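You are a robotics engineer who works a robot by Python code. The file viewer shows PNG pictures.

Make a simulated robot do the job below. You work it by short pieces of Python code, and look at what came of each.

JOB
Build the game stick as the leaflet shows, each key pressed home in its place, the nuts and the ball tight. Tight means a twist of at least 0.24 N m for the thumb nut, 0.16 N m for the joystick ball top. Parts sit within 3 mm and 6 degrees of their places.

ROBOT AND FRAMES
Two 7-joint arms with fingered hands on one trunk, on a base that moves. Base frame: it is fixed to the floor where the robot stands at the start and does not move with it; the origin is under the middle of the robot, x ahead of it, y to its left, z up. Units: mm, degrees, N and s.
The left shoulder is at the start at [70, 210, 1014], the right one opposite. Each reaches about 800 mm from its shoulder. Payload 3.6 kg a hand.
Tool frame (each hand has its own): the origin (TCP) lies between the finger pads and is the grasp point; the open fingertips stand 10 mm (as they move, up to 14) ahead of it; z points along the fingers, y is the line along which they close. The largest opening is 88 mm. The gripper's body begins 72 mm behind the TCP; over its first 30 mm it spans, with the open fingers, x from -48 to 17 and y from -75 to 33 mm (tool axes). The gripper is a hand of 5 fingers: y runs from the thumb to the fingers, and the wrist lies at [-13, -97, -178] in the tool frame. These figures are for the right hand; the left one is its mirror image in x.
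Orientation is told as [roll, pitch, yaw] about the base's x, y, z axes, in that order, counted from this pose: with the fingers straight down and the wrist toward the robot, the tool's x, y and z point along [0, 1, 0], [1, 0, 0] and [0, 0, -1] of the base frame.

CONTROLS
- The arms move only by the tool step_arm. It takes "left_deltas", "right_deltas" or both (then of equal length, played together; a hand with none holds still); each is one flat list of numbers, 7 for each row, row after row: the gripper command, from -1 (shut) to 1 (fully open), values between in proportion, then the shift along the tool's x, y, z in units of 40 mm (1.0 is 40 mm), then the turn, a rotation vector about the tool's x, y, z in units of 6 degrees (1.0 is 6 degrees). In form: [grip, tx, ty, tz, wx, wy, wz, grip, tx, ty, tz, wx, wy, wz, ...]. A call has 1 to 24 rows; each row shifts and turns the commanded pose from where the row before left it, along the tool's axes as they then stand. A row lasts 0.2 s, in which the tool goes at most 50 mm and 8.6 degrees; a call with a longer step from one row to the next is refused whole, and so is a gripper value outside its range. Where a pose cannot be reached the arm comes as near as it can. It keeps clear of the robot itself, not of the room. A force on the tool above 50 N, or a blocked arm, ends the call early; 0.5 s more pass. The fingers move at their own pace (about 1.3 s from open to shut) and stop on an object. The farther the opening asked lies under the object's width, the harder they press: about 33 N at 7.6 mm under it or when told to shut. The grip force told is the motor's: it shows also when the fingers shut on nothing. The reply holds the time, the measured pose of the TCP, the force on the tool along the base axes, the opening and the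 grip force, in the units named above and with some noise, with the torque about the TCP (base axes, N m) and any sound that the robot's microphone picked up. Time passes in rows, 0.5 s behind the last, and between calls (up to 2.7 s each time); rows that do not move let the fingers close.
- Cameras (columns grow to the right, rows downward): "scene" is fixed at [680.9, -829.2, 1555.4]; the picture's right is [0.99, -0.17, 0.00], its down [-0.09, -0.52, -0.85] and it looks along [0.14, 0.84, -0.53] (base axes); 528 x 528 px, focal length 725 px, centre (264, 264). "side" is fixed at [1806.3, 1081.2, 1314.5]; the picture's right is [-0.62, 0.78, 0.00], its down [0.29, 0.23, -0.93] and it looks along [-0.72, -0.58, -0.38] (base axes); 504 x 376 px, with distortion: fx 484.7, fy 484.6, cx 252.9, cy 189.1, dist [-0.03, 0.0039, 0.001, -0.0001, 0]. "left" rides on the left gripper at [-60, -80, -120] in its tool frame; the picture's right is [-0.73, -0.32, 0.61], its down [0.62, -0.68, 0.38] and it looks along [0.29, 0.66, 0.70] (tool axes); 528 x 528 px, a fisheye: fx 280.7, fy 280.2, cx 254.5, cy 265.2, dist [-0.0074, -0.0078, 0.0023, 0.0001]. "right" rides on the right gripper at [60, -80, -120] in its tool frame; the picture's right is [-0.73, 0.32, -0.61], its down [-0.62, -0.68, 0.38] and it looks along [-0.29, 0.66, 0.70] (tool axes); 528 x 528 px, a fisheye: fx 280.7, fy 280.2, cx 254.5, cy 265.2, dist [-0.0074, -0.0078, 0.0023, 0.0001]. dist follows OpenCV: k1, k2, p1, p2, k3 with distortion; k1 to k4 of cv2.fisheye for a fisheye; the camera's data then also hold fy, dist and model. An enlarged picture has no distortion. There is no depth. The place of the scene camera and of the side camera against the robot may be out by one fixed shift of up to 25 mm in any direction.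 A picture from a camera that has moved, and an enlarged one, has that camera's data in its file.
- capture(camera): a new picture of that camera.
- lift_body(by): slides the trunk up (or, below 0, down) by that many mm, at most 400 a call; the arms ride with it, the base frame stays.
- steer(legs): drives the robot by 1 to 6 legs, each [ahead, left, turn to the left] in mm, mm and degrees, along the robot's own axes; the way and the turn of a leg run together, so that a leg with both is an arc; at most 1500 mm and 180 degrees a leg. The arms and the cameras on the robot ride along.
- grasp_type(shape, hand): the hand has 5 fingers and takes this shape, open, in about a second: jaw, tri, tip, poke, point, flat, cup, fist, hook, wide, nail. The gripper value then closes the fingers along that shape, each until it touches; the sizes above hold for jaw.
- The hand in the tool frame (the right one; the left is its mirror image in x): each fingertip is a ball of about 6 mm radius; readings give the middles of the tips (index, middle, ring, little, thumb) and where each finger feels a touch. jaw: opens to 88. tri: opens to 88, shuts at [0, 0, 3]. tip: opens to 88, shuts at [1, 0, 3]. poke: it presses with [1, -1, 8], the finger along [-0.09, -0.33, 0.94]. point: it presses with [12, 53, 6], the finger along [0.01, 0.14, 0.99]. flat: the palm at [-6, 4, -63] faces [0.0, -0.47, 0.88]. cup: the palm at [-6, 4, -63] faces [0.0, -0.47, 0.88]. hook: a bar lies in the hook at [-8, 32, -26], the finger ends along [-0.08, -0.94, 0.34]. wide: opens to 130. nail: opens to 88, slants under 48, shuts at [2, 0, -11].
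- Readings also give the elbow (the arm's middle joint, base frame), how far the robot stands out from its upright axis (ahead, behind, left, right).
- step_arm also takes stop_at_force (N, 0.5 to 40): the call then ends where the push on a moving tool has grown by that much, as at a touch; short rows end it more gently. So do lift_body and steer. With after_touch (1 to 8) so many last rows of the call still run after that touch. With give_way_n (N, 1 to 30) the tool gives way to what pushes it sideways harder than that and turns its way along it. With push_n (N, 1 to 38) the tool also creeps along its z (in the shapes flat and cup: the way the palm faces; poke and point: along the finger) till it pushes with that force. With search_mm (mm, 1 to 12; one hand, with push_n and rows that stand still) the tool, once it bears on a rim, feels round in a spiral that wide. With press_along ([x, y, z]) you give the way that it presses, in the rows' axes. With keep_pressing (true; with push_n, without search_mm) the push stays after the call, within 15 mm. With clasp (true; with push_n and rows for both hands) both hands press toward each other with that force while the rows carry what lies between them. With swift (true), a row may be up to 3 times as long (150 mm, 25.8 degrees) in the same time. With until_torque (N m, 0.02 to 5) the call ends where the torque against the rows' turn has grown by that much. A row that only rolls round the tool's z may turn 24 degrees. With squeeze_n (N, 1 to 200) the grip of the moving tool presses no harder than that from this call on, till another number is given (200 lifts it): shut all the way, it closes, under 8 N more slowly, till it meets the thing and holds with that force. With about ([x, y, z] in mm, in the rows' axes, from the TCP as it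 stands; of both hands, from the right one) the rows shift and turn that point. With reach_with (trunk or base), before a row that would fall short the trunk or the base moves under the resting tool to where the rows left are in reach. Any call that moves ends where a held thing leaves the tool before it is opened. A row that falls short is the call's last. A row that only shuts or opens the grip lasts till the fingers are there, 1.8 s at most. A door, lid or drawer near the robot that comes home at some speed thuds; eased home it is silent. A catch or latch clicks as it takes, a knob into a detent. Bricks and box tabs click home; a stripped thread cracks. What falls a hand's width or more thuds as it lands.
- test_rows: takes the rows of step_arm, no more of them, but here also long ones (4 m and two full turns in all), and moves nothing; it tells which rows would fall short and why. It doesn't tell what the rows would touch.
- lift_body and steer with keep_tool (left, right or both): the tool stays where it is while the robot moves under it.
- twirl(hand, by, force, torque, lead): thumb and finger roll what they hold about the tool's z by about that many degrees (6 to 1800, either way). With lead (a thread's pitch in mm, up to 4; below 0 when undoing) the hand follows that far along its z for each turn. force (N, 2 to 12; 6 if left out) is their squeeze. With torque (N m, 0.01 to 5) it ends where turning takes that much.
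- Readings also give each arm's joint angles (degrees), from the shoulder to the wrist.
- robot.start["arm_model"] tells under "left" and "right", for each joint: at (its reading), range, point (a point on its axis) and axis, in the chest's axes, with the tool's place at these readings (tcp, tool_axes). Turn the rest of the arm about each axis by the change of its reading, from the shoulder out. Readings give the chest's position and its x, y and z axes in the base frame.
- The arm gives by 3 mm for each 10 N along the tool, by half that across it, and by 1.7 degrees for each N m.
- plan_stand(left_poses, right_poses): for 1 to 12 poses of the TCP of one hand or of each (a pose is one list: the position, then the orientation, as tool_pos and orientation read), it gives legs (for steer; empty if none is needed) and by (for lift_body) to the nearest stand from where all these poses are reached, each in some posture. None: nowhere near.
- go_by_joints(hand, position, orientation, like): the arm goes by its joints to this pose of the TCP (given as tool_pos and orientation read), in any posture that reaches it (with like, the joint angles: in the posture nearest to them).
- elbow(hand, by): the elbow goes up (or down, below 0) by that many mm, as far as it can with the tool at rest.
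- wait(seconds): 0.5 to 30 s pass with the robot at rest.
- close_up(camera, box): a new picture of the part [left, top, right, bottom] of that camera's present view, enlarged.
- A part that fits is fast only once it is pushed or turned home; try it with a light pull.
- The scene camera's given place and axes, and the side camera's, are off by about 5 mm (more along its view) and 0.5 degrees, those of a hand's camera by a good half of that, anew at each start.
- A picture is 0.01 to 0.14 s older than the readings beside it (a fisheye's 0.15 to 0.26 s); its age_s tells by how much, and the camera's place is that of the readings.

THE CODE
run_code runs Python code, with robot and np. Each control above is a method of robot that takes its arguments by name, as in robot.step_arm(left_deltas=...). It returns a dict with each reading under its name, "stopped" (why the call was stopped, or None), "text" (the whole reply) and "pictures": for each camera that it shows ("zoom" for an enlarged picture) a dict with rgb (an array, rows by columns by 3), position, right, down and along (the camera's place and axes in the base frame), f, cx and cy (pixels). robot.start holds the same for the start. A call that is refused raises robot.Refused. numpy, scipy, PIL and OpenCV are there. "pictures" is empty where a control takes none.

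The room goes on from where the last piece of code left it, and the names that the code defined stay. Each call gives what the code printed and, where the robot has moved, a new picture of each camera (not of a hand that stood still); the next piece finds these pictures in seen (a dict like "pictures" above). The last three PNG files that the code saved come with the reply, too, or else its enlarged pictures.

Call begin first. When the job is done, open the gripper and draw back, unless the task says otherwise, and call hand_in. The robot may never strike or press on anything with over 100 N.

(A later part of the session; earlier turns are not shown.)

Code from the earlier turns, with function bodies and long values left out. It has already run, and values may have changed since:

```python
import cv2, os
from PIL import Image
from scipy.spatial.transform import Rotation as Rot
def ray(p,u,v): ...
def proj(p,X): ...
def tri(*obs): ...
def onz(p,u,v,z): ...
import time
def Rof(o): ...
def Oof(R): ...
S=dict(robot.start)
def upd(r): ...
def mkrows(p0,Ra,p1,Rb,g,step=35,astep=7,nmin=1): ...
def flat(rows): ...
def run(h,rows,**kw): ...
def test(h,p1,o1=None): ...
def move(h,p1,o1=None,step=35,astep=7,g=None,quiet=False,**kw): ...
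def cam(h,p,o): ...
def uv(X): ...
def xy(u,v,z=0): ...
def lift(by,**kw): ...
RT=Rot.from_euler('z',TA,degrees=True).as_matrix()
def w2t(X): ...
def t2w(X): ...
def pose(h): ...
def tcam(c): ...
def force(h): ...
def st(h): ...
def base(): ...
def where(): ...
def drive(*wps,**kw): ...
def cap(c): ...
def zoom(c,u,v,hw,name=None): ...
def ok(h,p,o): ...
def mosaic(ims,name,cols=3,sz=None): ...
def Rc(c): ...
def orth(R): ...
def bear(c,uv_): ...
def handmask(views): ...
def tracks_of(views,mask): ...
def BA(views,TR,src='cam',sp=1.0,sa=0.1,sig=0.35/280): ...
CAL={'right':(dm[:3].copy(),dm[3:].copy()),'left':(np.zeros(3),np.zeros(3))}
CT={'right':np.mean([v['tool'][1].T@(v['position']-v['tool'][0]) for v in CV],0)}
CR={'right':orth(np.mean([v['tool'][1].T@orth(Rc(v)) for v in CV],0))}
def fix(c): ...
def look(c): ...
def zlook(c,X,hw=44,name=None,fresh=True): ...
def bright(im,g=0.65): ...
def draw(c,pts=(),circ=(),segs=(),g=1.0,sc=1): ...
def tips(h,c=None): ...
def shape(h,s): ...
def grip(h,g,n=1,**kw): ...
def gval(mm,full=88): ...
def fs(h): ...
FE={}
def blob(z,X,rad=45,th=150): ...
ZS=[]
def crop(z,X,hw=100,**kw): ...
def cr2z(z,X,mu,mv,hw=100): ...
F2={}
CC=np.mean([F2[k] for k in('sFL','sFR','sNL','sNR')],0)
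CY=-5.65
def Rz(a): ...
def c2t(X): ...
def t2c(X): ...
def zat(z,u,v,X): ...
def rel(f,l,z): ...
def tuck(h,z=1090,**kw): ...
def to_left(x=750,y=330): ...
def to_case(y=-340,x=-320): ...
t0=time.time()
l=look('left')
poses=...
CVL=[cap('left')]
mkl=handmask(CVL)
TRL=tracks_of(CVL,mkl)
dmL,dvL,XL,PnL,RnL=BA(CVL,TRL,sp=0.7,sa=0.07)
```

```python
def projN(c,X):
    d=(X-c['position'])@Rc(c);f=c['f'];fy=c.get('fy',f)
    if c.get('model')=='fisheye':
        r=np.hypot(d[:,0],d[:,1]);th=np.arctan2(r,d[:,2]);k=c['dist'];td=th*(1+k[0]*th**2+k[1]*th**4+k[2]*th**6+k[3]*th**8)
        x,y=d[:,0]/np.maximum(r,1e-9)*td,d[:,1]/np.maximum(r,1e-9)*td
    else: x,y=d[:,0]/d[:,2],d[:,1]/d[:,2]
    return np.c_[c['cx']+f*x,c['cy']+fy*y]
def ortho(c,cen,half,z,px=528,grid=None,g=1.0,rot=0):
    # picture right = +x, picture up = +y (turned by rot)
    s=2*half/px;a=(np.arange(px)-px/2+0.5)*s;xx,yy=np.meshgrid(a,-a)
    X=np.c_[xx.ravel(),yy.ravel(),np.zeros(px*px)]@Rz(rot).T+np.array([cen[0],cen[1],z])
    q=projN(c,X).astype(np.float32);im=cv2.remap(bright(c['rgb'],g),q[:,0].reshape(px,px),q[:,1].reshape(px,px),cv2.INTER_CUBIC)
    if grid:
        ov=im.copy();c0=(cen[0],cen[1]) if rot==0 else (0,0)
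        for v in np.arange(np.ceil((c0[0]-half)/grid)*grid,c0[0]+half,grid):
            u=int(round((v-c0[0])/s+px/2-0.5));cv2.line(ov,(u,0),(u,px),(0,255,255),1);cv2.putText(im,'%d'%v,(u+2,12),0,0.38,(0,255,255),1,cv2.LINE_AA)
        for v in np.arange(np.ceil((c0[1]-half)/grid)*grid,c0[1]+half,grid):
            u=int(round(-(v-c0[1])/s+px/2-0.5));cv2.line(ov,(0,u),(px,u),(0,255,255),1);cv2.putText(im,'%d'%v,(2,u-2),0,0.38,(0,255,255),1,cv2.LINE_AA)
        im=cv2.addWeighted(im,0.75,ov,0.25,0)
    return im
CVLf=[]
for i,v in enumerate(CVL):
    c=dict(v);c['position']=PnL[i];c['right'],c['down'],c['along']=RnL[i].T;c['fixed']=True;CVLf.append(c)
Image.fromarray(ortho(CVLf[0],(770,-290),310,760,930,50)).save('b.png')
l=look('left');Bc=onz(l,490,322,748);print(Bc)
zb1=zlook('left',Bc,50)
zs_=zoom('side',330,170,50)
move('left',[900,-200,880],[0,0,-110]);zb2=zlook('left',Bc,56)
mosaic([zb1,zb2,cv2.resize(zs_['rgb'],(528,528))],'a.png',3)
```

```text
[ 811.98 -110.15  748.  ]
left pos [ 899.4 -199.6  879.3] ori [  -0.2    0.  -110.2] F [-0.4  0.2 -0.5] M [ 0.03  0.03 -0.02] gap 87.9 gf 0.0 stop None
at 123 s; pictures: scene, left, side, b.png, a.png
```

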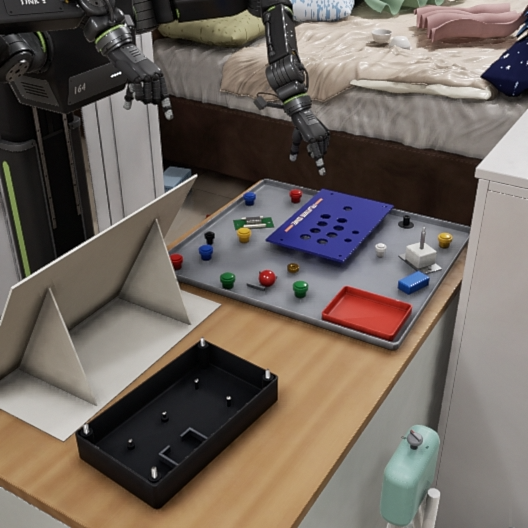

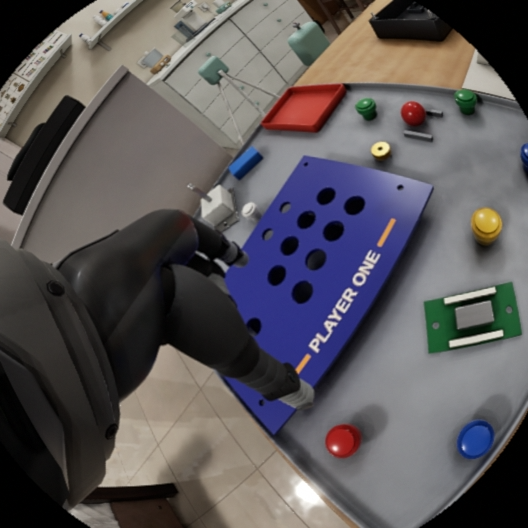

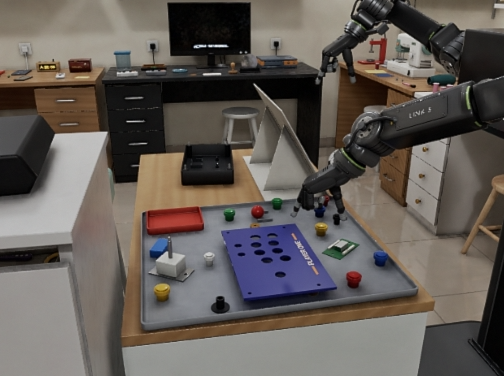

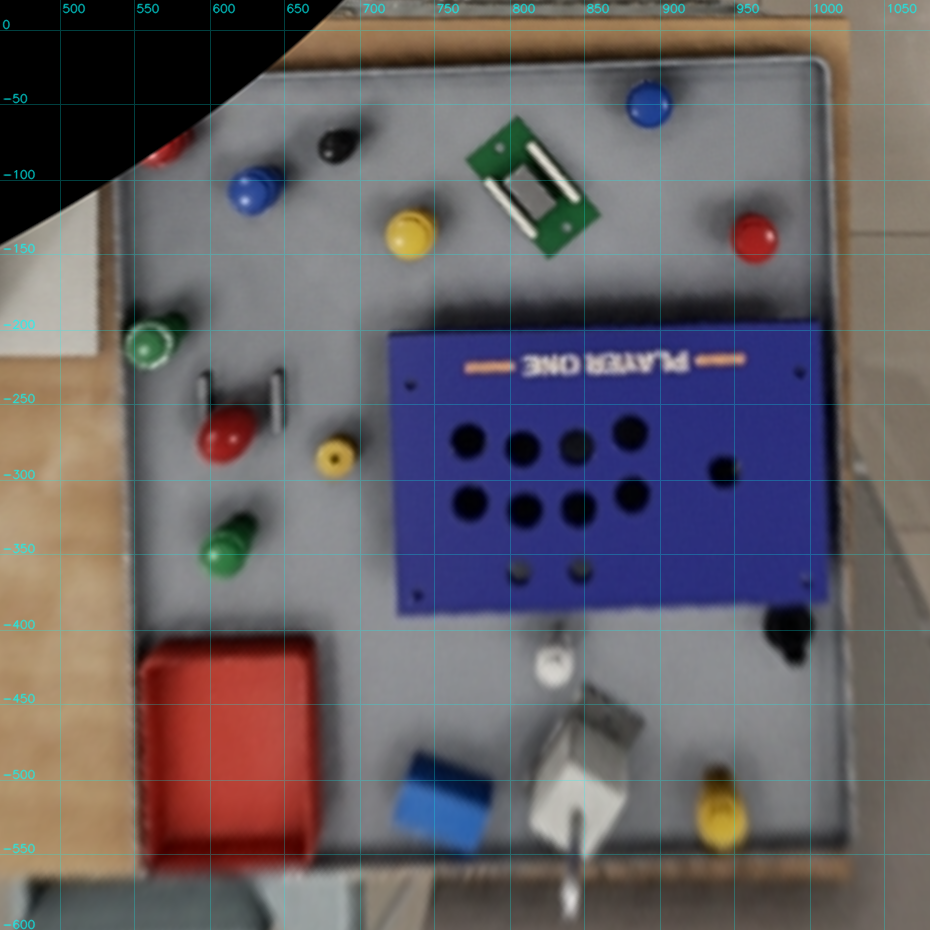

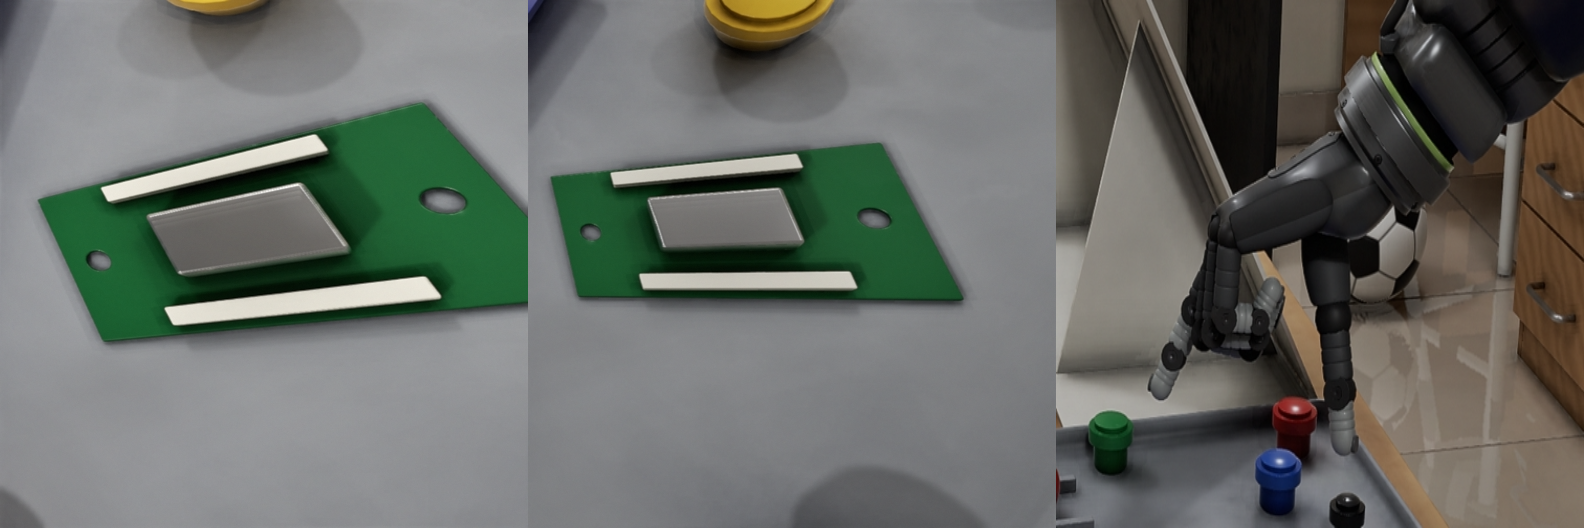

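```python
move('left',[900,-200,1050],[0,0,-108])
def profile(h,c='side',half=100):
    p,R=pose(h);z=zlook(c,p-R[:,2]*45,44)
    px=400;s=2*half/px;a=(np.arange(px)-px/2+0.5)*s;yy,zz=np.meshgrid(a,a-55)
    X=p+np.outer(yy.ravel(),R[:,1])+np.outer(zz.ravel(),R[:,2])
    # shift so that the fixed camera's own error is taken out
    q=(projN(z,X+SOFF)).astype(np.float32);im=cv2.remap(bright(z['rgb'],0.6),q[:,0].reshape(px,px),q[:,1].reshape(px,px),cv2.INTER_CUBIC)
    ov=im.copy()
    for v in range(-100,101,20):
        u=int(v/s+px/2);cv2.line(ov,(u,0),(u,px),(0,255,255),1)
    for v in range(-140,41,20):
        u=int((v+55)/s+px/2);cv2.line(ov,(0,u),(px,u),(0,255,255),1);cv2.putText(im,str(v),(1,u),0,0.35,(255,255,0),1)
    im=cv2.addWeighted(im,0.75,ov,0.25,0)
    for t in S[h+'_fingertips']: cv2.circle(im,(int(t[1]/s+px/2),int((t[2]+55)/s+px/2)),12,(255,0,255),1)
    return im
SOFF=np.zeros(3);ims=[]
for s,mm in[('tip',30),('tip',60),('tri',30),('jaw',30),('jaw',60),('nail',30),('poke',88),('point',88)]:
    if S['left_shape']!=s: shape('left',s)
    if mm<88: grip('left',gval(mm))
    upd(robot.wait(seconds=1));fs('left');ims.append(profile('left'))
mosaic(ims,'a.png',4)
shape('left','tip')
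```

```text
left pos [ 900.1 -200.7 1048.6] ori [   0.     0.2 -107.9] F [0.6 0.2 0.5] M [ 0.01 -0.02  0.01] gap 87.9 gf 0.1 stop None
tip gap 29.5 gf 0.1 [[-0.2, 19.8, 2.9], [7.9, -3.5, -38.7], [21.5, -5.7, -46.1], [29.7, -8.0, -51.8], [-0.6, -21.6, 2.3]]
tip gap 60.2 gf 0.1 [[-0.4, 36.3, 3.1], [7.9, -3.5, -38.7], [21.5, -5.7, -46.1], [29.7, -8.0, -51.8], [-0.2, -37.0, 2.1]]
tri [[-6.8, 49.1, 1.8], [8.3, 45.6, 4.2], [21.5, -5.7, -46.1], [29.7, -8.0, -51.8], [0.4, -50.0, 0.9]] 80.3
tri gap 30.5 gf 0.1 [[-7.1, 20.4, 3.2], [6.9, 20.4, 3.6], [21.5, -5.7, -46.1], [30.7, -6.4, -52.0], [-0.1, -21.7, 1.8]]
jaw [[-5.3, 49.3, 2.2], [9.0, 50.6, 3.3], [23.3, 45.0, 2.4], [34.7, 41.8, -12.5], [0.7, -49.7, 0.8]] 80.0
jaw gap 30.2 gf 0.1 [[-4.8, 21.0, 3.3], [9.7, 21.1, 3.2], [22.7, 21.5, -0.2], [34.8, 22.7, -10.8], [0.6, -21.6, 3.7]]
jaw gap 60.6 gf 0.0 [[-4.3, 35.7, 2.9], [9.2, 36.6, 2.3], [23.4, 36.1, -0.1], [35.2, 35.9, -10.0], [-0.2, -37.4, 2.2]]
nail [[0.3, 48.8, 2.1], [7.3, -2.6, -37.8], [20.9, -6.3, -41.7], [31.5, -7.4, -48.4], [-0.1, -49.9, 0.5]] 82.0
nail gap 29.5 gf 0.1 [[-1.1, 21.4, -10.7], [6.1, -3.1, -40.4], [21.2, -5.2, -46.1], [30.8, -5.9, -52.1], [-0.7, -20.7, -11.8]]
poke [[-1.8, 2.9, 3.2], [7.7, -2.0, -37.1], [21.8, -6.2, -41.5], [30.7, -6.6, -47.1], [-10.0, 1.6, -32.2]] 0.0
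poke gap 0.0 gf 0.1 [[-1.9, -0.5, 2.1], [6.3, -2.9, -39.2], [21.6, -5.9, -45.6], [30.8, -7.2, -52.2], [-5.2, -2.5, -34.5]]
point [[-12.1, 54.7, -0.8], [8.1, -6.6, -42.8], [22.0, -8.9, -47.1], [31.3, -7.5, -50.9], [-15.1, 28.4, -22.6]] 80.6
point gap 80.6 gf 0.0 [[-12.5, 52.7, -0.2], [8.2, -5.5, -47.7], [20.6, -8.0, -53.1], [30.7, -8.6, -56.6], [-14.9, 25.8, -22.9]]
tip [[-0.4, 50.4, 2.2], [8.6, -3.9, -40.5], [21.3, -6.2, -47.1], [31.2, -7.2, -53.1], [-1.4, -47.4, 2.1]] 76.2
at 148 s; pictures: scene, left, side, a.png
```

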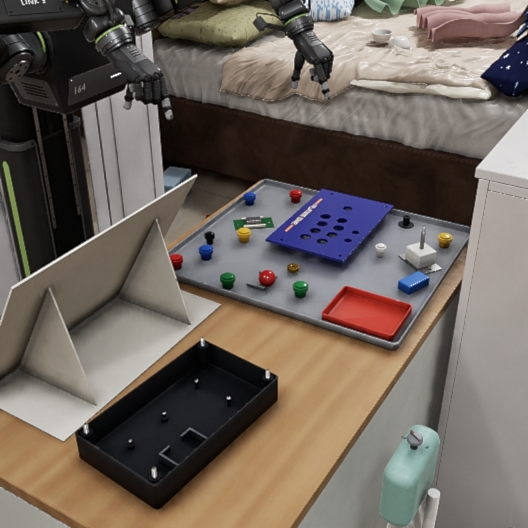

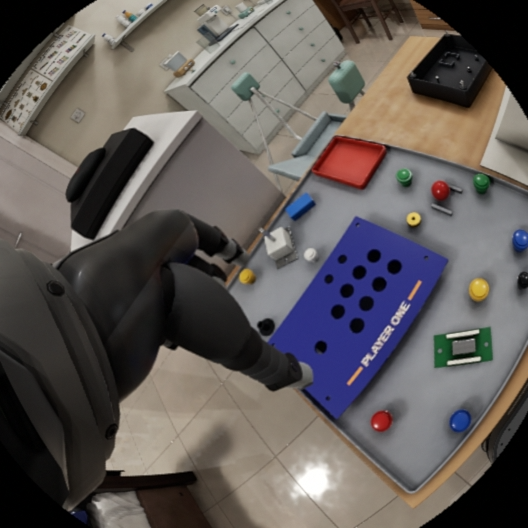

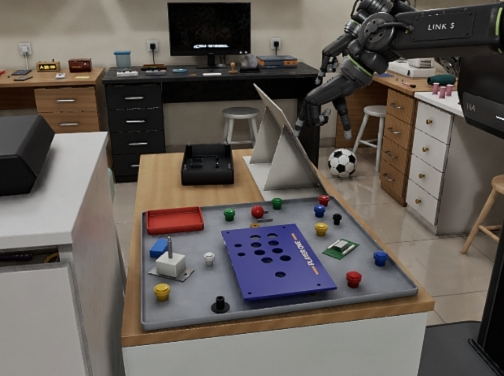

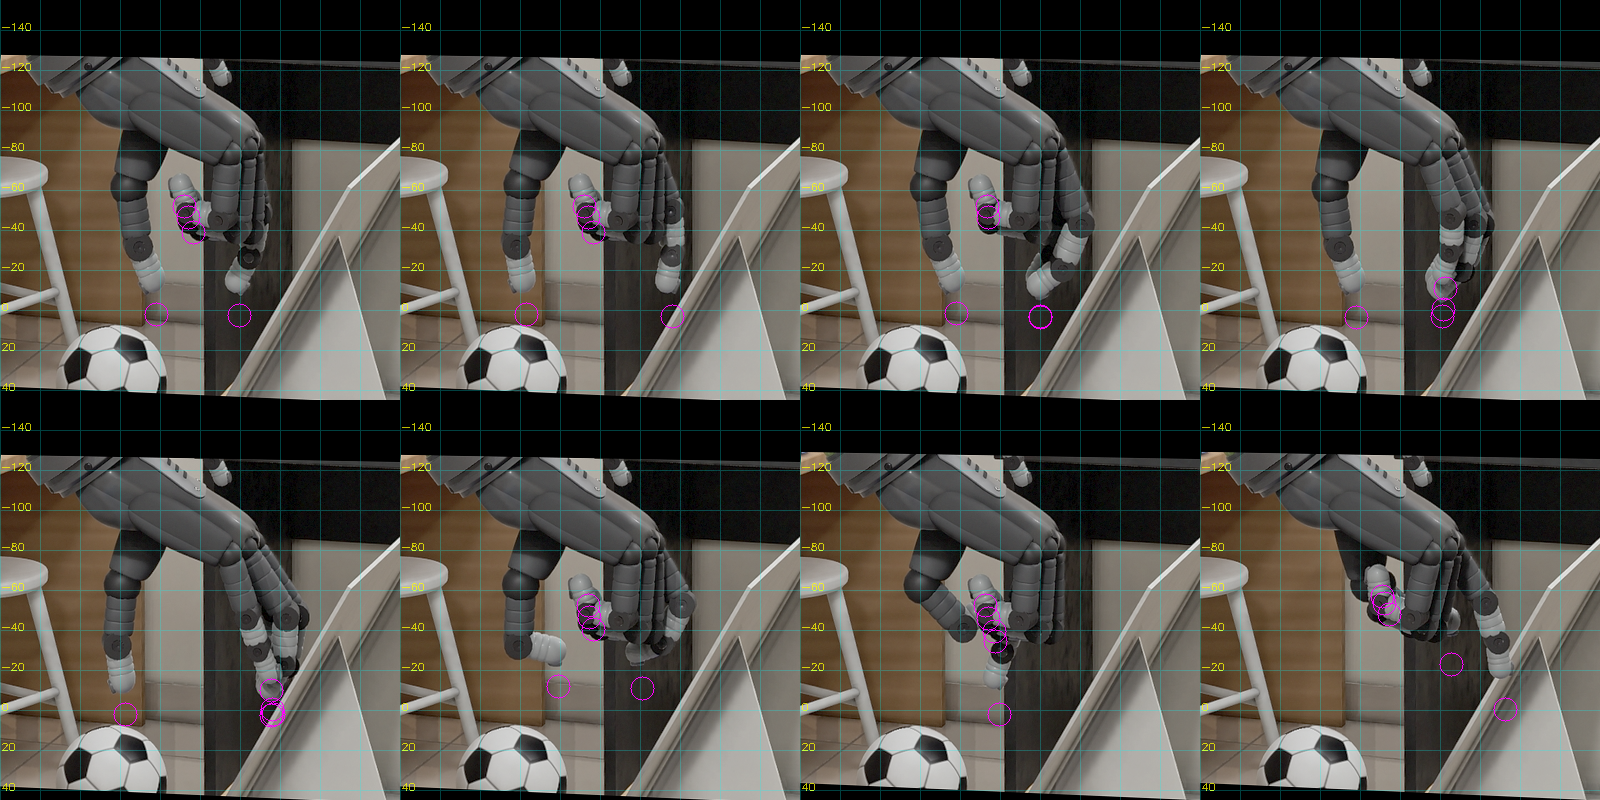

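```python
tuck('left')
drive(('m',900,330))
move('right',[720,-130,1050],[0,0,-90])
move('right',[790,-150,870],[0,0,-140])
zb3=zlook('right',Bc,60)
mosaic([zb3],'a.png',1)
```

```text
left pos [ 945.2  -57.2 1090.7] ori [  0.3  -0.1 -89.8] F [ 0.6 -0.   0. ] M [0.   0.01 0.01] gap 82.2 gf 0.1 stop None
base [903. 330.] heading -89.9 chest z 1144.6 stop None
right pos [ 721.8 -131.4 1049.4] ori [ -0.1  -0.1 -89.7] F [-1.2  0.7 -1.3] M [0.02 0.01 0.  ] gap 83.9 gf 0.1 stop None
right pos [ 790.1 -148.6  872. ] ori [  -0.1    0.1 -140.3] F [-0.4  0.5  0.4] M [-0.01 -0.01  0.  ] gap 83.9 gf 0.1 stop None
at 158 s; pictures: scene, right, left, side, a.png
```

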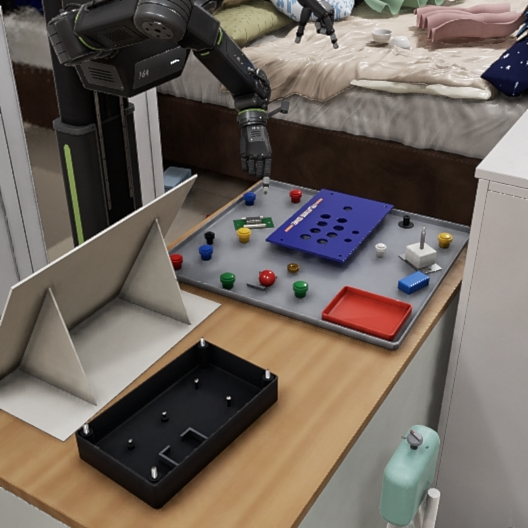

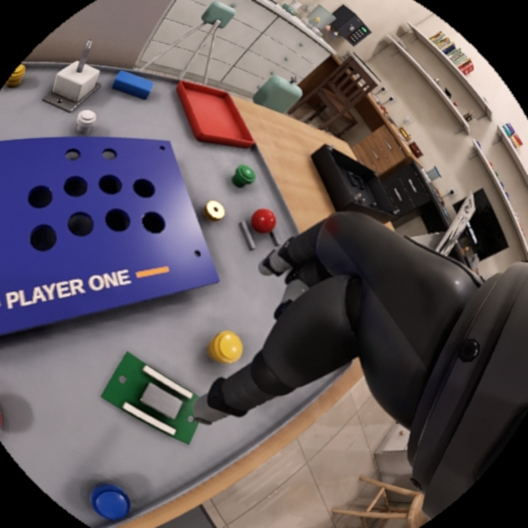

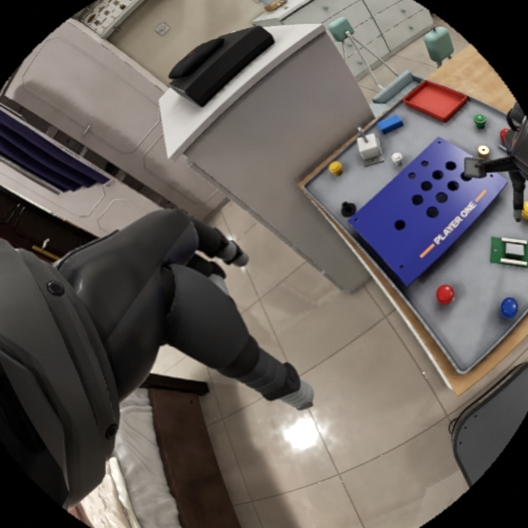

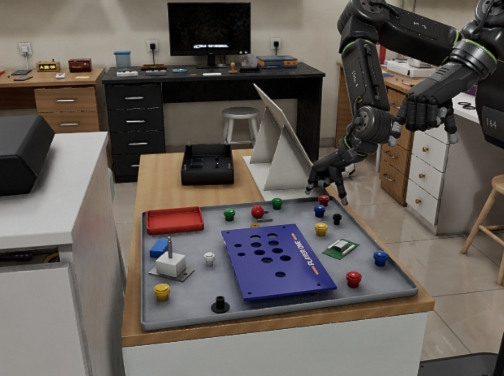

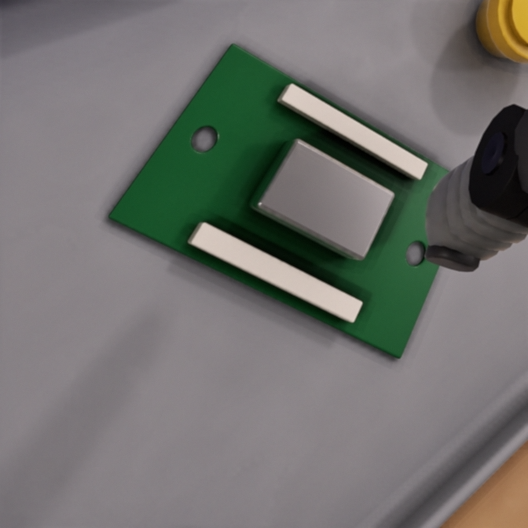

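```python
move('right',[735,-130,880],[0,0,-95])
zb4=zlook('right',Bc,50)
for n,o in dict(hA=[(zb1,98,260),(zb2,62,231),(zb3,204,139)],hB=[(zb1,443,200),(zb2,346,217),(zb3,417,253)],c1=[(zb1,38,200),(zb2,23,177),(zb3,233,43)],c2=[(zb1,104,342),(zb2,50,296),(zb3,109,217)]).items(): print(n,*tri(*o))
mosaic([zb4,ortho(zb4,Bc,55,747,grid=10),ortho(zb3,Bc,55,747,grid=10)],'a.png',3)
```

```text
right pos [ 734.6 -129.2  879.5] ori [  0.   -0.2 -94.9] F [-0.8  0.2  0. ] M [-0.02 -0.03 -0.03] gap 83.9 gf 0.0 stop None
hA [ 835.3  -137.56  746.32] [0.94 0.76 1.14]
hB [789.4  -82.65 748.72] [0.98 0.43 1.21]
c1 [ 822.88 -159.35  745.97] [1.13 1.07 1.73]
c2 [ 859.24 -128.71  745.93] [1.12 0.77 1.32]
at 160 s; pictures: scene, right, side, a.png
```

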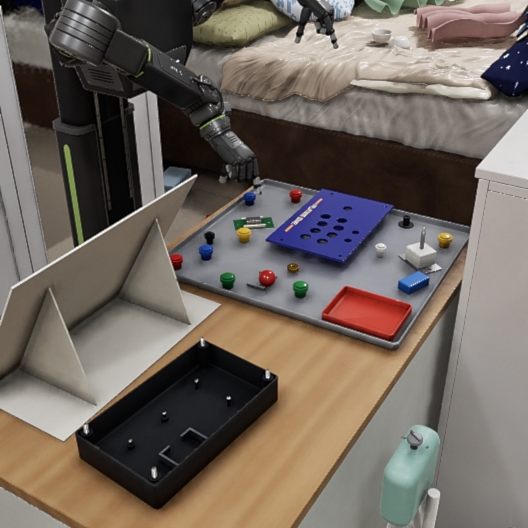

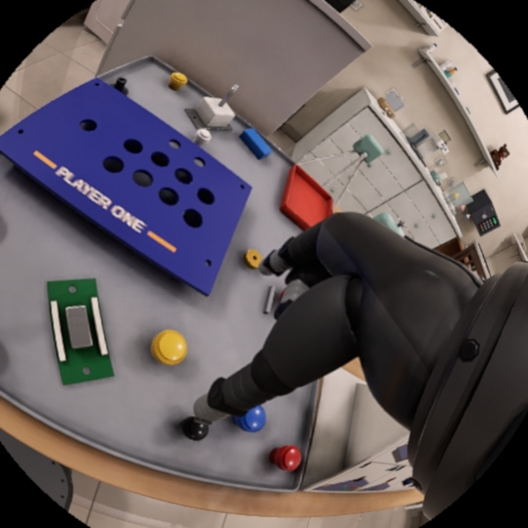

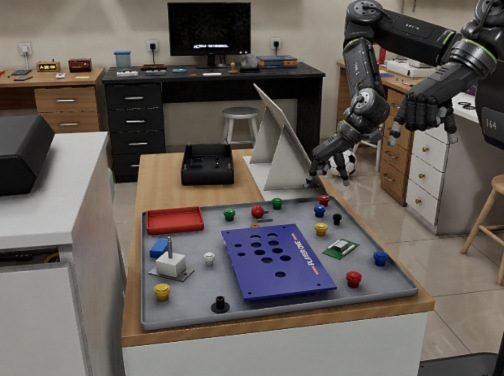

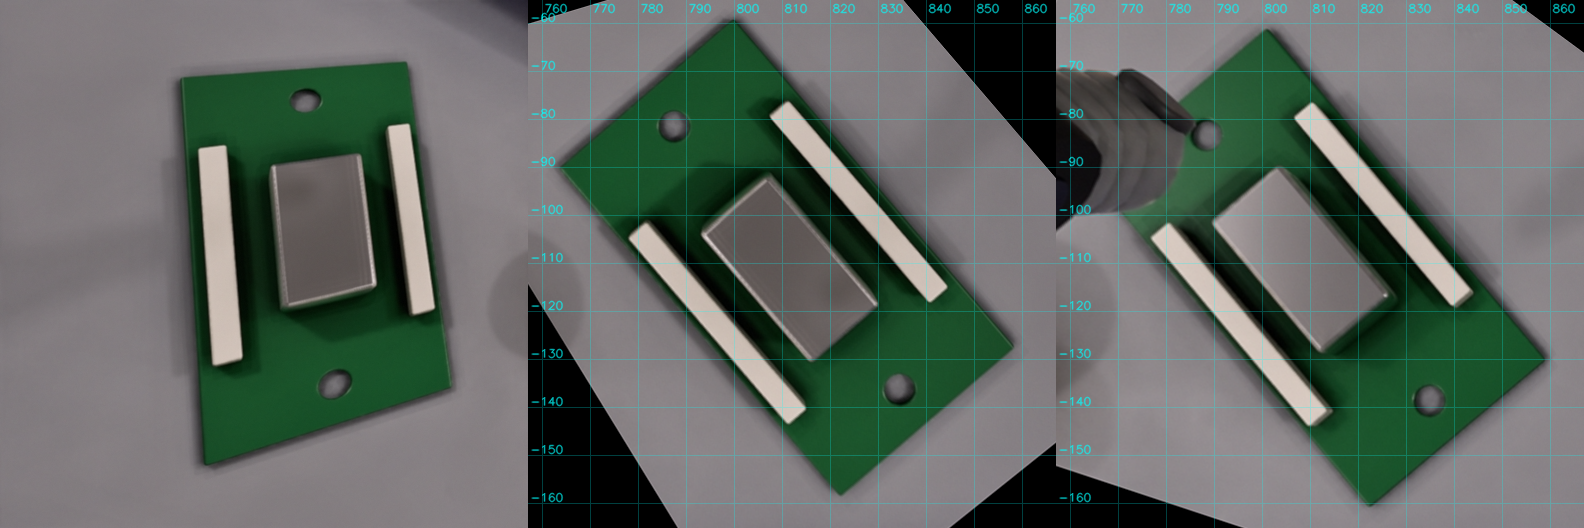

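```python
def fused(h):
    return look(h)['tool']
def shift(h,d,dyaw=0,step=35,quiet=False,R1=None,**kw):
    p,R=pose(h);return move(h,p+np.array(d,float),R1 if R1 is not None else Rz(dyaw)@R,step=step,quiet=quiet,**kw)
def oz(h,X,half,z=None,hw=44,grid=10,g=1.0,marks=(),circ=(),rot=0,px=528):
    zz=zlook(h,X,hw);z=X[2] if z is None else z
    im=ortho(zz,X,half,z,px=px,grid=grid,g=g,rot=rot);s=2*half/px
    def q(M): 
        d=Rz(rot).T@np.array([M[0]-X[0],M[1]-X[1],0]);return (int((d[0]/s+px/2-0.5)*16),int((-d[1]/s+px/2-0.5)*16))
    for M in marks:
        a=q(M);cv2.line(im,(a[0]-100,a[1]),(a[0]+100,a[1]),(255,0,255),1,cv2.LINE_AA,4);cv2.line(im,(a[0],a[1]-100),(a[0],a[1]+100),(255,0,255),1,cv2.LINE_AA,4)
    for M,r_ in circ: cv2.circle(im,q(M),int(r_/s*16),(255,0,255),1,cv2.LINE_AA,4)
    return zz,im
Bc=np.array([811.3,-110,747])
move('right',[811.3,-110,850],[0,0,-49.8],g=gval(46))
move('right',[811.3,-110,785],[0,0,-49.8],step=20)
upd(robot.wait(seconds=0.5));fs('right')
ax=Rz(-49.8)[:,0]
z,im=oz('right',Bc,55,hw=70,marks=[Bc+36.1*ax,Bc-36.1*ax,Bc],rot=-49.8);print(z['tool'][0],Oof(z['tool'][1]))
mosaic([z,im],'a.png',2)
```

```text
right pos [ 810.1 -112.4  848.9] ori [  0.3   0.1 -50.1] F [-0.6  0.  -0.2] M [ 0.01  0.01 -0.03] gap 44.2 gf 0.1 stop None
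right pos [ 811.3 -109.1  783.9] ori [ -0.1  -0.2 -49.3] F [-0.2  0.1  0.4] M [-0.02 -0.01  0.03] gap 44.2 gf 0.1 stop None
tip gap 44.2 gf 0.0 [[0.2, 29.1, 2.3], [-7.0, -3.5, -39.6], [-20.2, -5.9, -47.1], [-30.1, -6.5, -52.1], [0.8, -29.1, 3.3]]
[ 811.61 -109.11  783.51] [ -0.1   -0.1  -49.42]
at 164 s; pictures: scene, right, side, a.png
```

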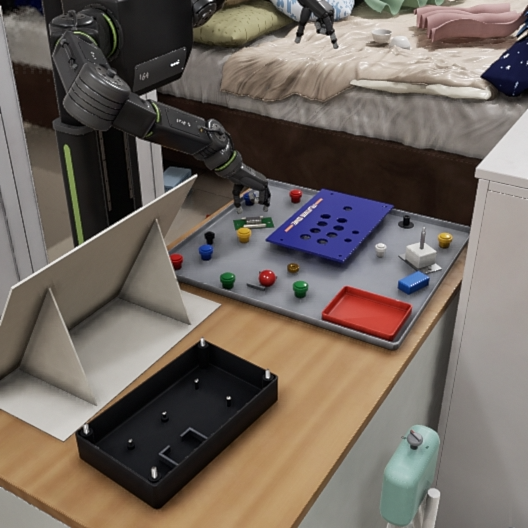

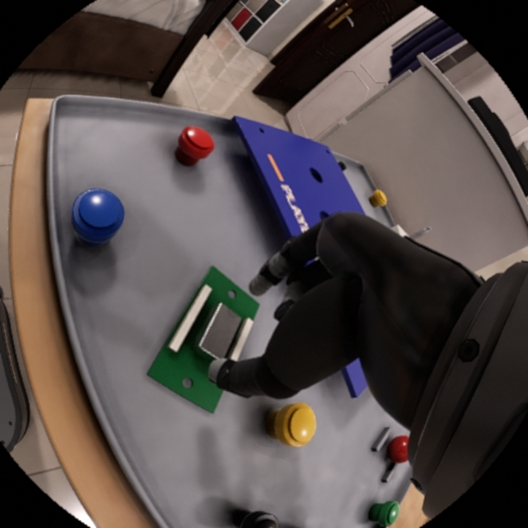

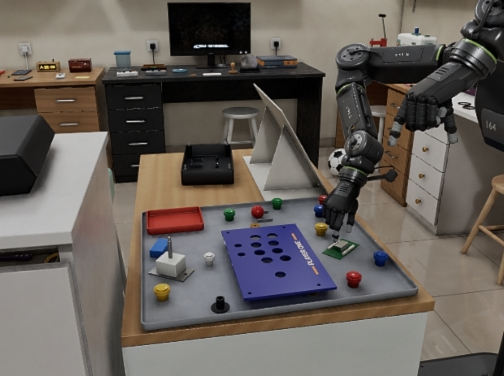

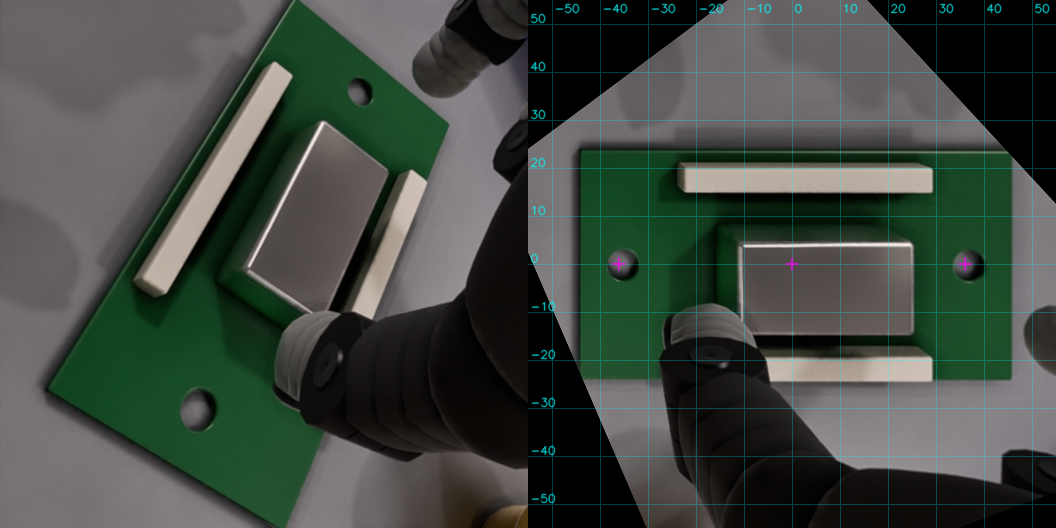

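```python
def rel_to(h,X,z,dz=None,R1=None,**kw):
    # move by the offset between the point X and the tool, both as seen in picture z
    d=np.array(X,float)-z['tool'][0]
    if dz is not None: d[2]=dz
    p,R=pose(h);Rt=None
    if R1 is not None: Rt=(Rof(R1) if np.ndim(R1)==1 else R1)@z['tool'][1].T@R
    return shift(h,d,R1=Rt,**kw)
tgt=Bc+Rz(-49.8)@[0.8,-0.2,0]
rel_to('right',[tgt[0],tgt[1],768],z,R1=[0,0,-49.8],step=10)
r=shift('right',[0,0,-16],step=2,stop_at_force=2)
print(fused('right')[0]);print(r['text'][:1500])
```

```text
right pos [ 810.2 -110.9  768.3] ori [  0.   0. -50.] F [-0.4 -1.   0.5] M [ 0.02  0.01 -0.02] gap 44.2 gf 0.0 stop None
right pos [ 811.2 -110.9  757.8] ori [  0.   0. -50.] F [ 0.1 -0.   1.1] M [ 0.01 -0.02  0.01] gap 45.0 gf 0.1 stop stopped in row 8 (right hand): the force on the tool changed by as much as was asked; the commanded pose now lies on the row's line, as far along as the tool got
[ 811.46 -109.85  756.8 ]
t: 167.4
left_tool_pos: [1096.6, 839.8, 1090.3]
left_orientation: [0.3, -0.1, -40.9]
left_contact_force: [-0.2, 0.2, 0.1]
left_moment: [0.03, 0.0, -0.04]
left_finger_gap: 82.2
left_gripper_force: 0.0
left_shape: tip
left_fingertips: [[0.7, 49.3, 2.7], [7.7, -2.7, -40.4], [21.5, -5.2, -46.5], [31.1, -7.0, -51.9], [0.2, -49.4, 1.0]]
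left_joint angles: [140.5, 60.2, -117.9, 132.4, 83.6, -73.9, 71.5]
left_elbow: [1089.5, 1204.1, 1266.1]
right_tool_pos: [908.8, 620.3, 757.8]
right_orientation: [0.0, 0.0, -1.2]
right_contact_force: [0.1, 0.1, 1.1]
right_moment: [0.02, 0.0, 0.01]
right_finger_gap: 45.0
right_gripper_force: 0.1
right_shape: tip
right_fingertips: [[0.2, 29.1, 2.3], [-7.0, -3.5, -39.6], [-20.2, -5.9, -47.1], [-30.1, -6.5, -52.1], [-0.3, -29.3, 2.2]]
right_joint angles: [83.5, 42.5, -124.1, 116.3, 23.6, -37.3, 71.5]
right_elbow: [609.1, 475.1, 1098.8]
right joints allow a turn about the tool's z of: [110.0, -30.0]
trunk travel left (down, up): [-677.0, 263.0]
robot x, y, heading: [637.5, 979.3, -41.1]
stands out: [493.0, 267.0, 533.0, 474.0]
chest position: [641.3, 975.5, 1141.1]
chest axes: [[0.7534, -0.6575, -0.0026], [0.6575, 0.7534, -0.0003], [0.0021, -0.0015, 1.0]]
stopped in row 8 (right hand): the force on the tool changed by as much as was asked; the commanded pose now lies on the row's line, as far along as the tool got
at 167 s; pictures: scene, right, side
```

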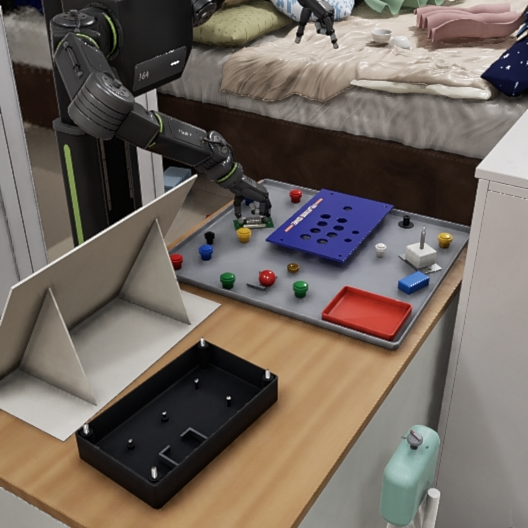

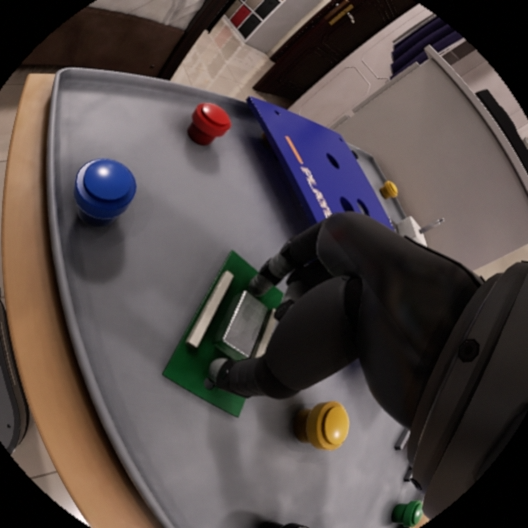

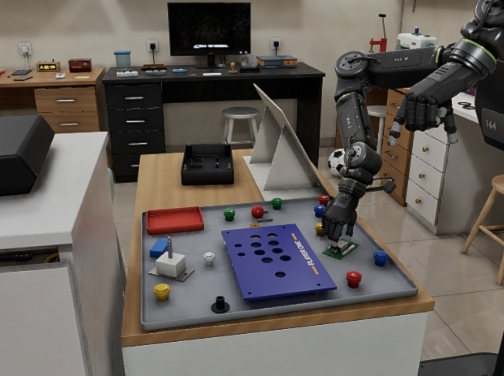

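```python
def st(h):
    p,R=pose(h);s=S.get('stopped')
    print(h,'pos',p.round(1),'ori',Oof(R).round(1),'F',force(h).round(1),'M',(RT.T@np.array(S[h+'_moment'])).round(2),'gap',S[h+'_finger_gap'],'gf',S[h+'_gripper_force'],('STOP '+s[:110]) if s else '')
KNOWN=None
def extra(r):
    skip=('t:','_tool_pos','_orientation','_contact_force','_moment','_finger_gap','_gripper_force','_shape','_fingertips','_joint angles','_elbow','joints allow','trunk travel','robot x','stands out','chest ')
    print([l for l in r['text'].split('\n') if not any(k in l[:26] for k in skip)])
shift('right',[0,0,1.2])
r=grip('right',-1,squeeze_n=10);r=upd(robot.wait(seconds=0.5));fs('right');extra(r)
r=shift('right',[0,0,30],step=8);fs('right');extra(r)
def ozt(h,zt,half,hw=70,grid=10,g=1.0,cen=(0,0),px=528):
    # plane at tool z = zt; picture right = tool y, up = tool x
    c=look(h);p,R=c['tool'];X=p+R@[cen[0],cen[1],zt]
    zz=zlook(h,X,hw,fresh=False);zt_=dict(zz);p,R=zz['tool']
    M=np.array([[0,1,0],[1,0,0],[0,0,-1.]])
    zt_['position']=M@R.T@(zz['position']-p)
    for k in('right','down','along'): zt_[k]=M@R.T@zz[k]
    return zz,ortho(zt_,(cen[1],cen[0]),half,-zt,px=px,grid=grid,g=g)
z,im=ozt('right',11,55)
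mosaic([z,im],'a.png',2)
```

```text
right pos [ 811.7 -109.5  757.8] ori [  0.   0. -50.] F [0.2 1.  0. ] M [-0.02  0.01 -0.03] gap 45.0 gf 0.1 
tip gap 28.8 gf 9.6 [[-0.5, 19.7, 2.3], [-6.8, -3.1, -48.6], [-20.0, -6.5, -52.3], [-31.3, -7.0, -58.0], [0.3, -20.7, 1.5]]
['left_mean force: [0.36, 0.08, 0.09]', 'right_mean force: [0.08, 0.15, 0.1]', 'right_touch: [[0.1, 17.3, 3.3], -, -, -, [0.7, -17.7, 0.6]]']
right pos [ 811.7 -111.   788. ] ori [ -0.1   0.  -50. ] F [ 0.  -0.5  0.3] M [ 0.02 -0.01 -0.03] gap 28.9 gf 10.2 
tip gap 28.9 gf 10.2 [[-0.5, 19.7, 2.3], [-7.2, -2.0, -48.7], [-21.1, -4.1, -54.8], [-31.5, -4.2, -59.3], [0.3, -20.7, 1.5]]
['right_touch: [[0.8, 17.5, 3.1], -, -, -, [-0.4, -17.2, 3.1]]']
at 172 s; pictures: scene, right, side, a.png
```

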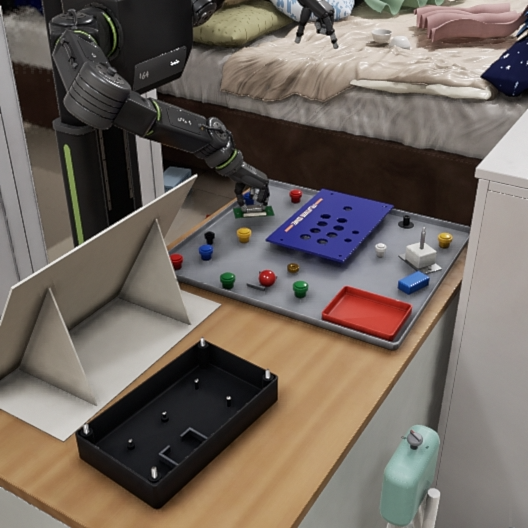

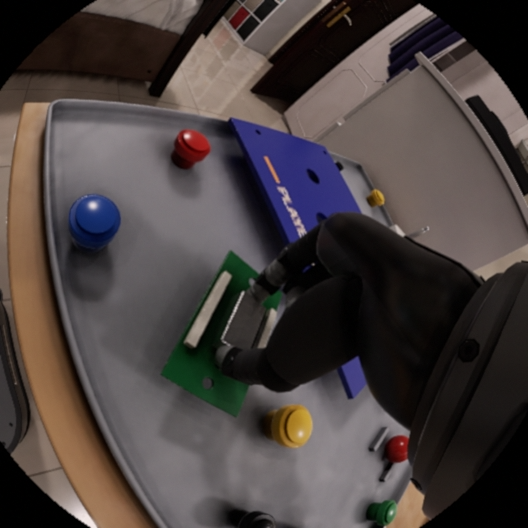

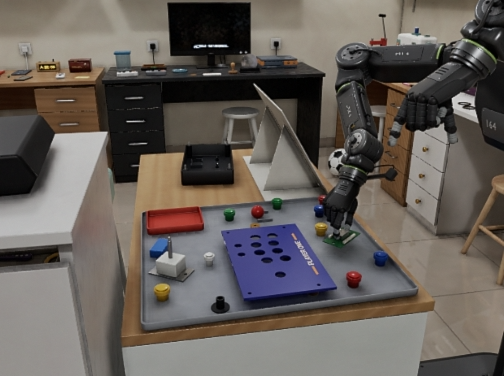

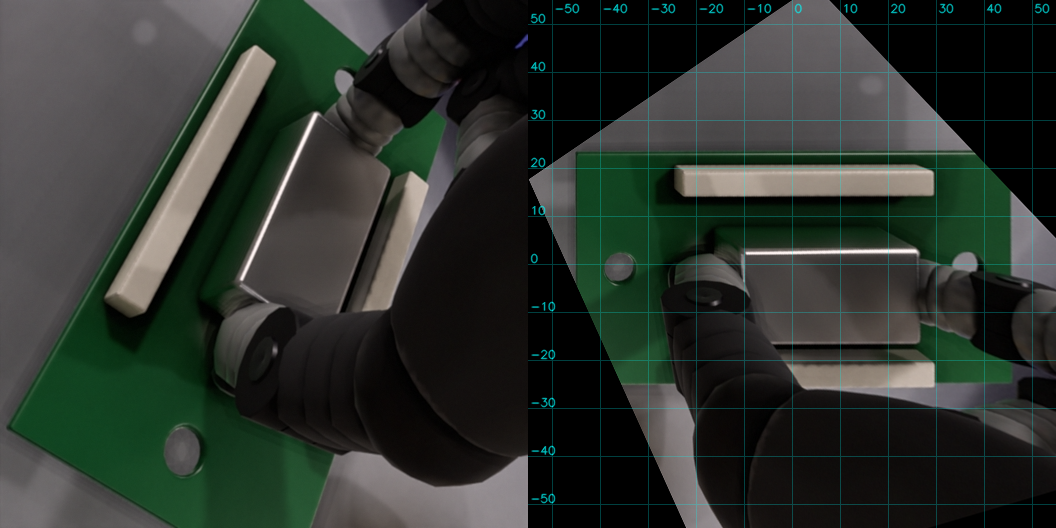

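```python
print('cabinet',[onz(CVLf[0],u,v,1030).round() for u,v in[(133,197),(262,62),(205,55),(140,110)]])
tuck('right')
to_case()
BP=c2t([-45.15,29.9,751.4]);print(BP)
move('right',[BP[0],BP[1]-30,950],[0,0,CY])
move('right',[BP[0],BP[1],830],[0,0,CY])
z,im=ozt('right',11,55,g=0.7)
z2,im2=oz('right',c2t([-45.15,29.9,760.5]),55,hw=60,g=0.6,rot=CY,marks=[c2t([-9,29.9,0]),c2t([-81.3,29.9,0])])
mosaic([im,im2],'a.png',2)
```

```text
cabinet [array([1183., -589., 1030.]), array([ 736., -613., 1030.]), array([  742., -1345.,  1030.]), array([ 1199., -1692.,  1030.])]
right pos [ 701.8 -113.3 1088.4] ori [  0.1  -0.1 -90. ] F [-0.8 -0.8  0.1] M [0.02 0.04 0.04] gap 28.9 gf 10.1 
base [-425. -337.] heading -0.6 chest z 1140.4 stop None
base [-319. -337.] heading -0.1 chest z 1140.1 stop None
[ 166.2  -328.39  751.4 ]
right pos [ 166.1 -359.9  950.8] ori [ 0.2  0.4 -5.3] F [ 0.1 -0.2 -0.5] M [0.02 0.01 0.  ] gap 28.4 gf 10.4 
right pos [ 166.5 -329.1  829.5] ori [-0.2 -0.2 -6. ] F [ 0.2  0.1 -1. ] M [ 0.01 -0.02 -0.01] gap 28.4 gf 10.4
at 197 s; pictures: scene, right, left, side, a.png
```

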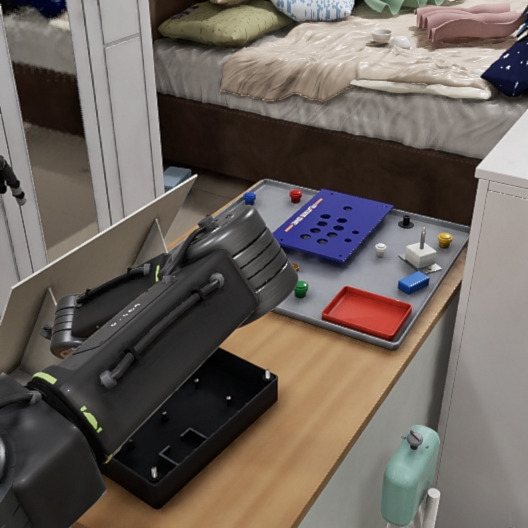

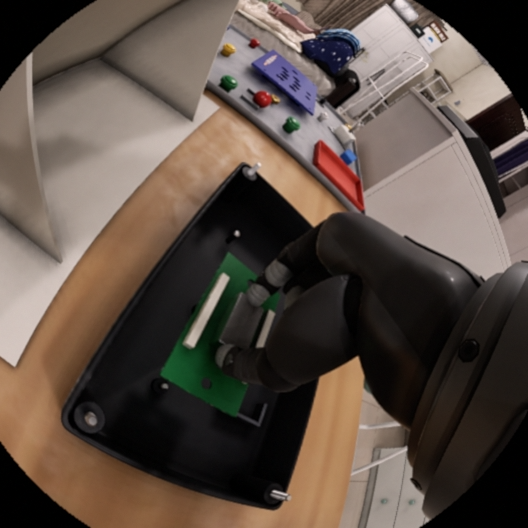

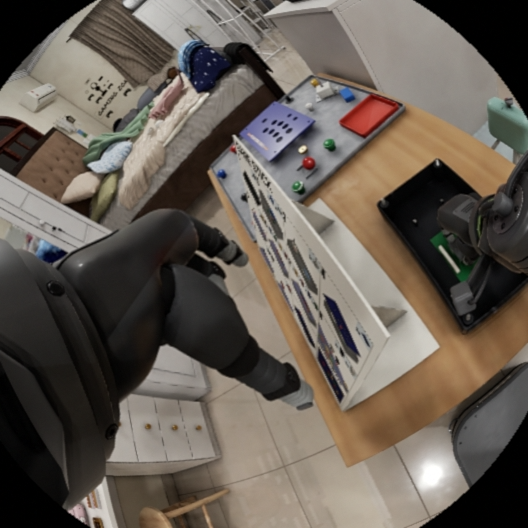

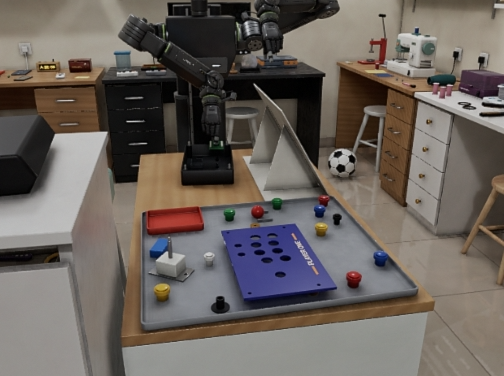

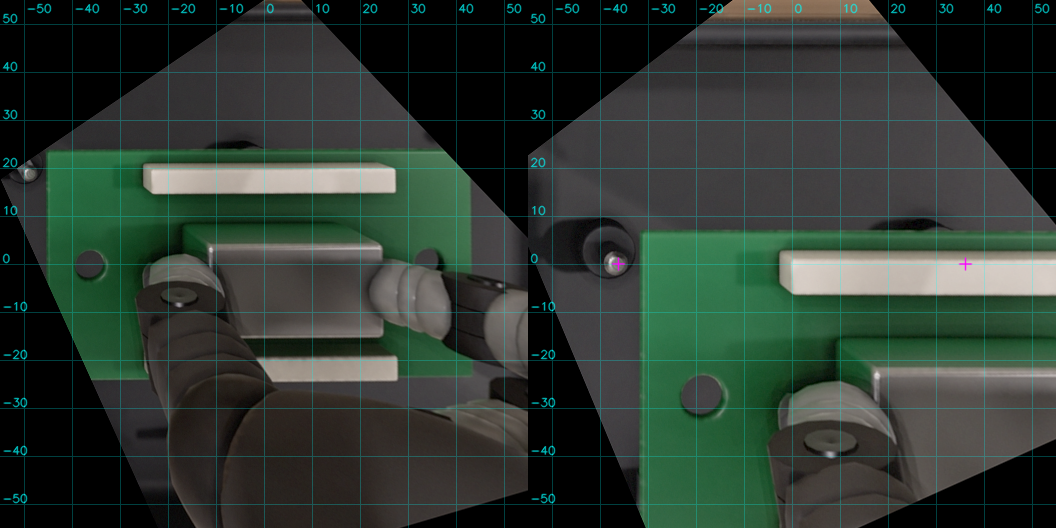

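```python
fs('right')
Rg=Rof([0,0,CY]);tgt=BP+Rz(CY)@[-0.5,0.2,0]-Rg@[-1.1,0.5,0];tgt[2]=780
r=rel_to('right',tgt,z2,R1=[0,0,CY],step=15);extra(r)
z,im=ozt('right',14,55,g=0.7)
p,R=z['tool']
for P_ in (c2t([-9,29.9,760.7]),c2t([-81.3,29.9,760.7])): print(R.T@(P_-p))
mosaic([bright(z['rgb'],.7),im],'a.png',2)
```

```text
tip gap 28.4 gf 10.4 [[-0.5, 19.7, 2.3], [-7.2, -2.0, -48.7], [-22.2, -3.8, -55.3], [-31.5, -4.2, -59.3], [0.2, -21.6, 2.6]]
right pos [ 165.1 -324.2  781.4] ori [-0.1 -0.2 -6. ] F [-0.6 -1.1 -1.1] M [ 0.03 -0.03 -0.01] gap 28.4 gf 10.5 
['right_touch: [[-0.1, 18.0, 2.6], -, -, -, [-0.1, -16.2, 3.0]]']
[-3.93 37.44 20.83]
[ -4.36 -34.86  20.49]
at 198 s; pictures: scene, right, side, a.png
```

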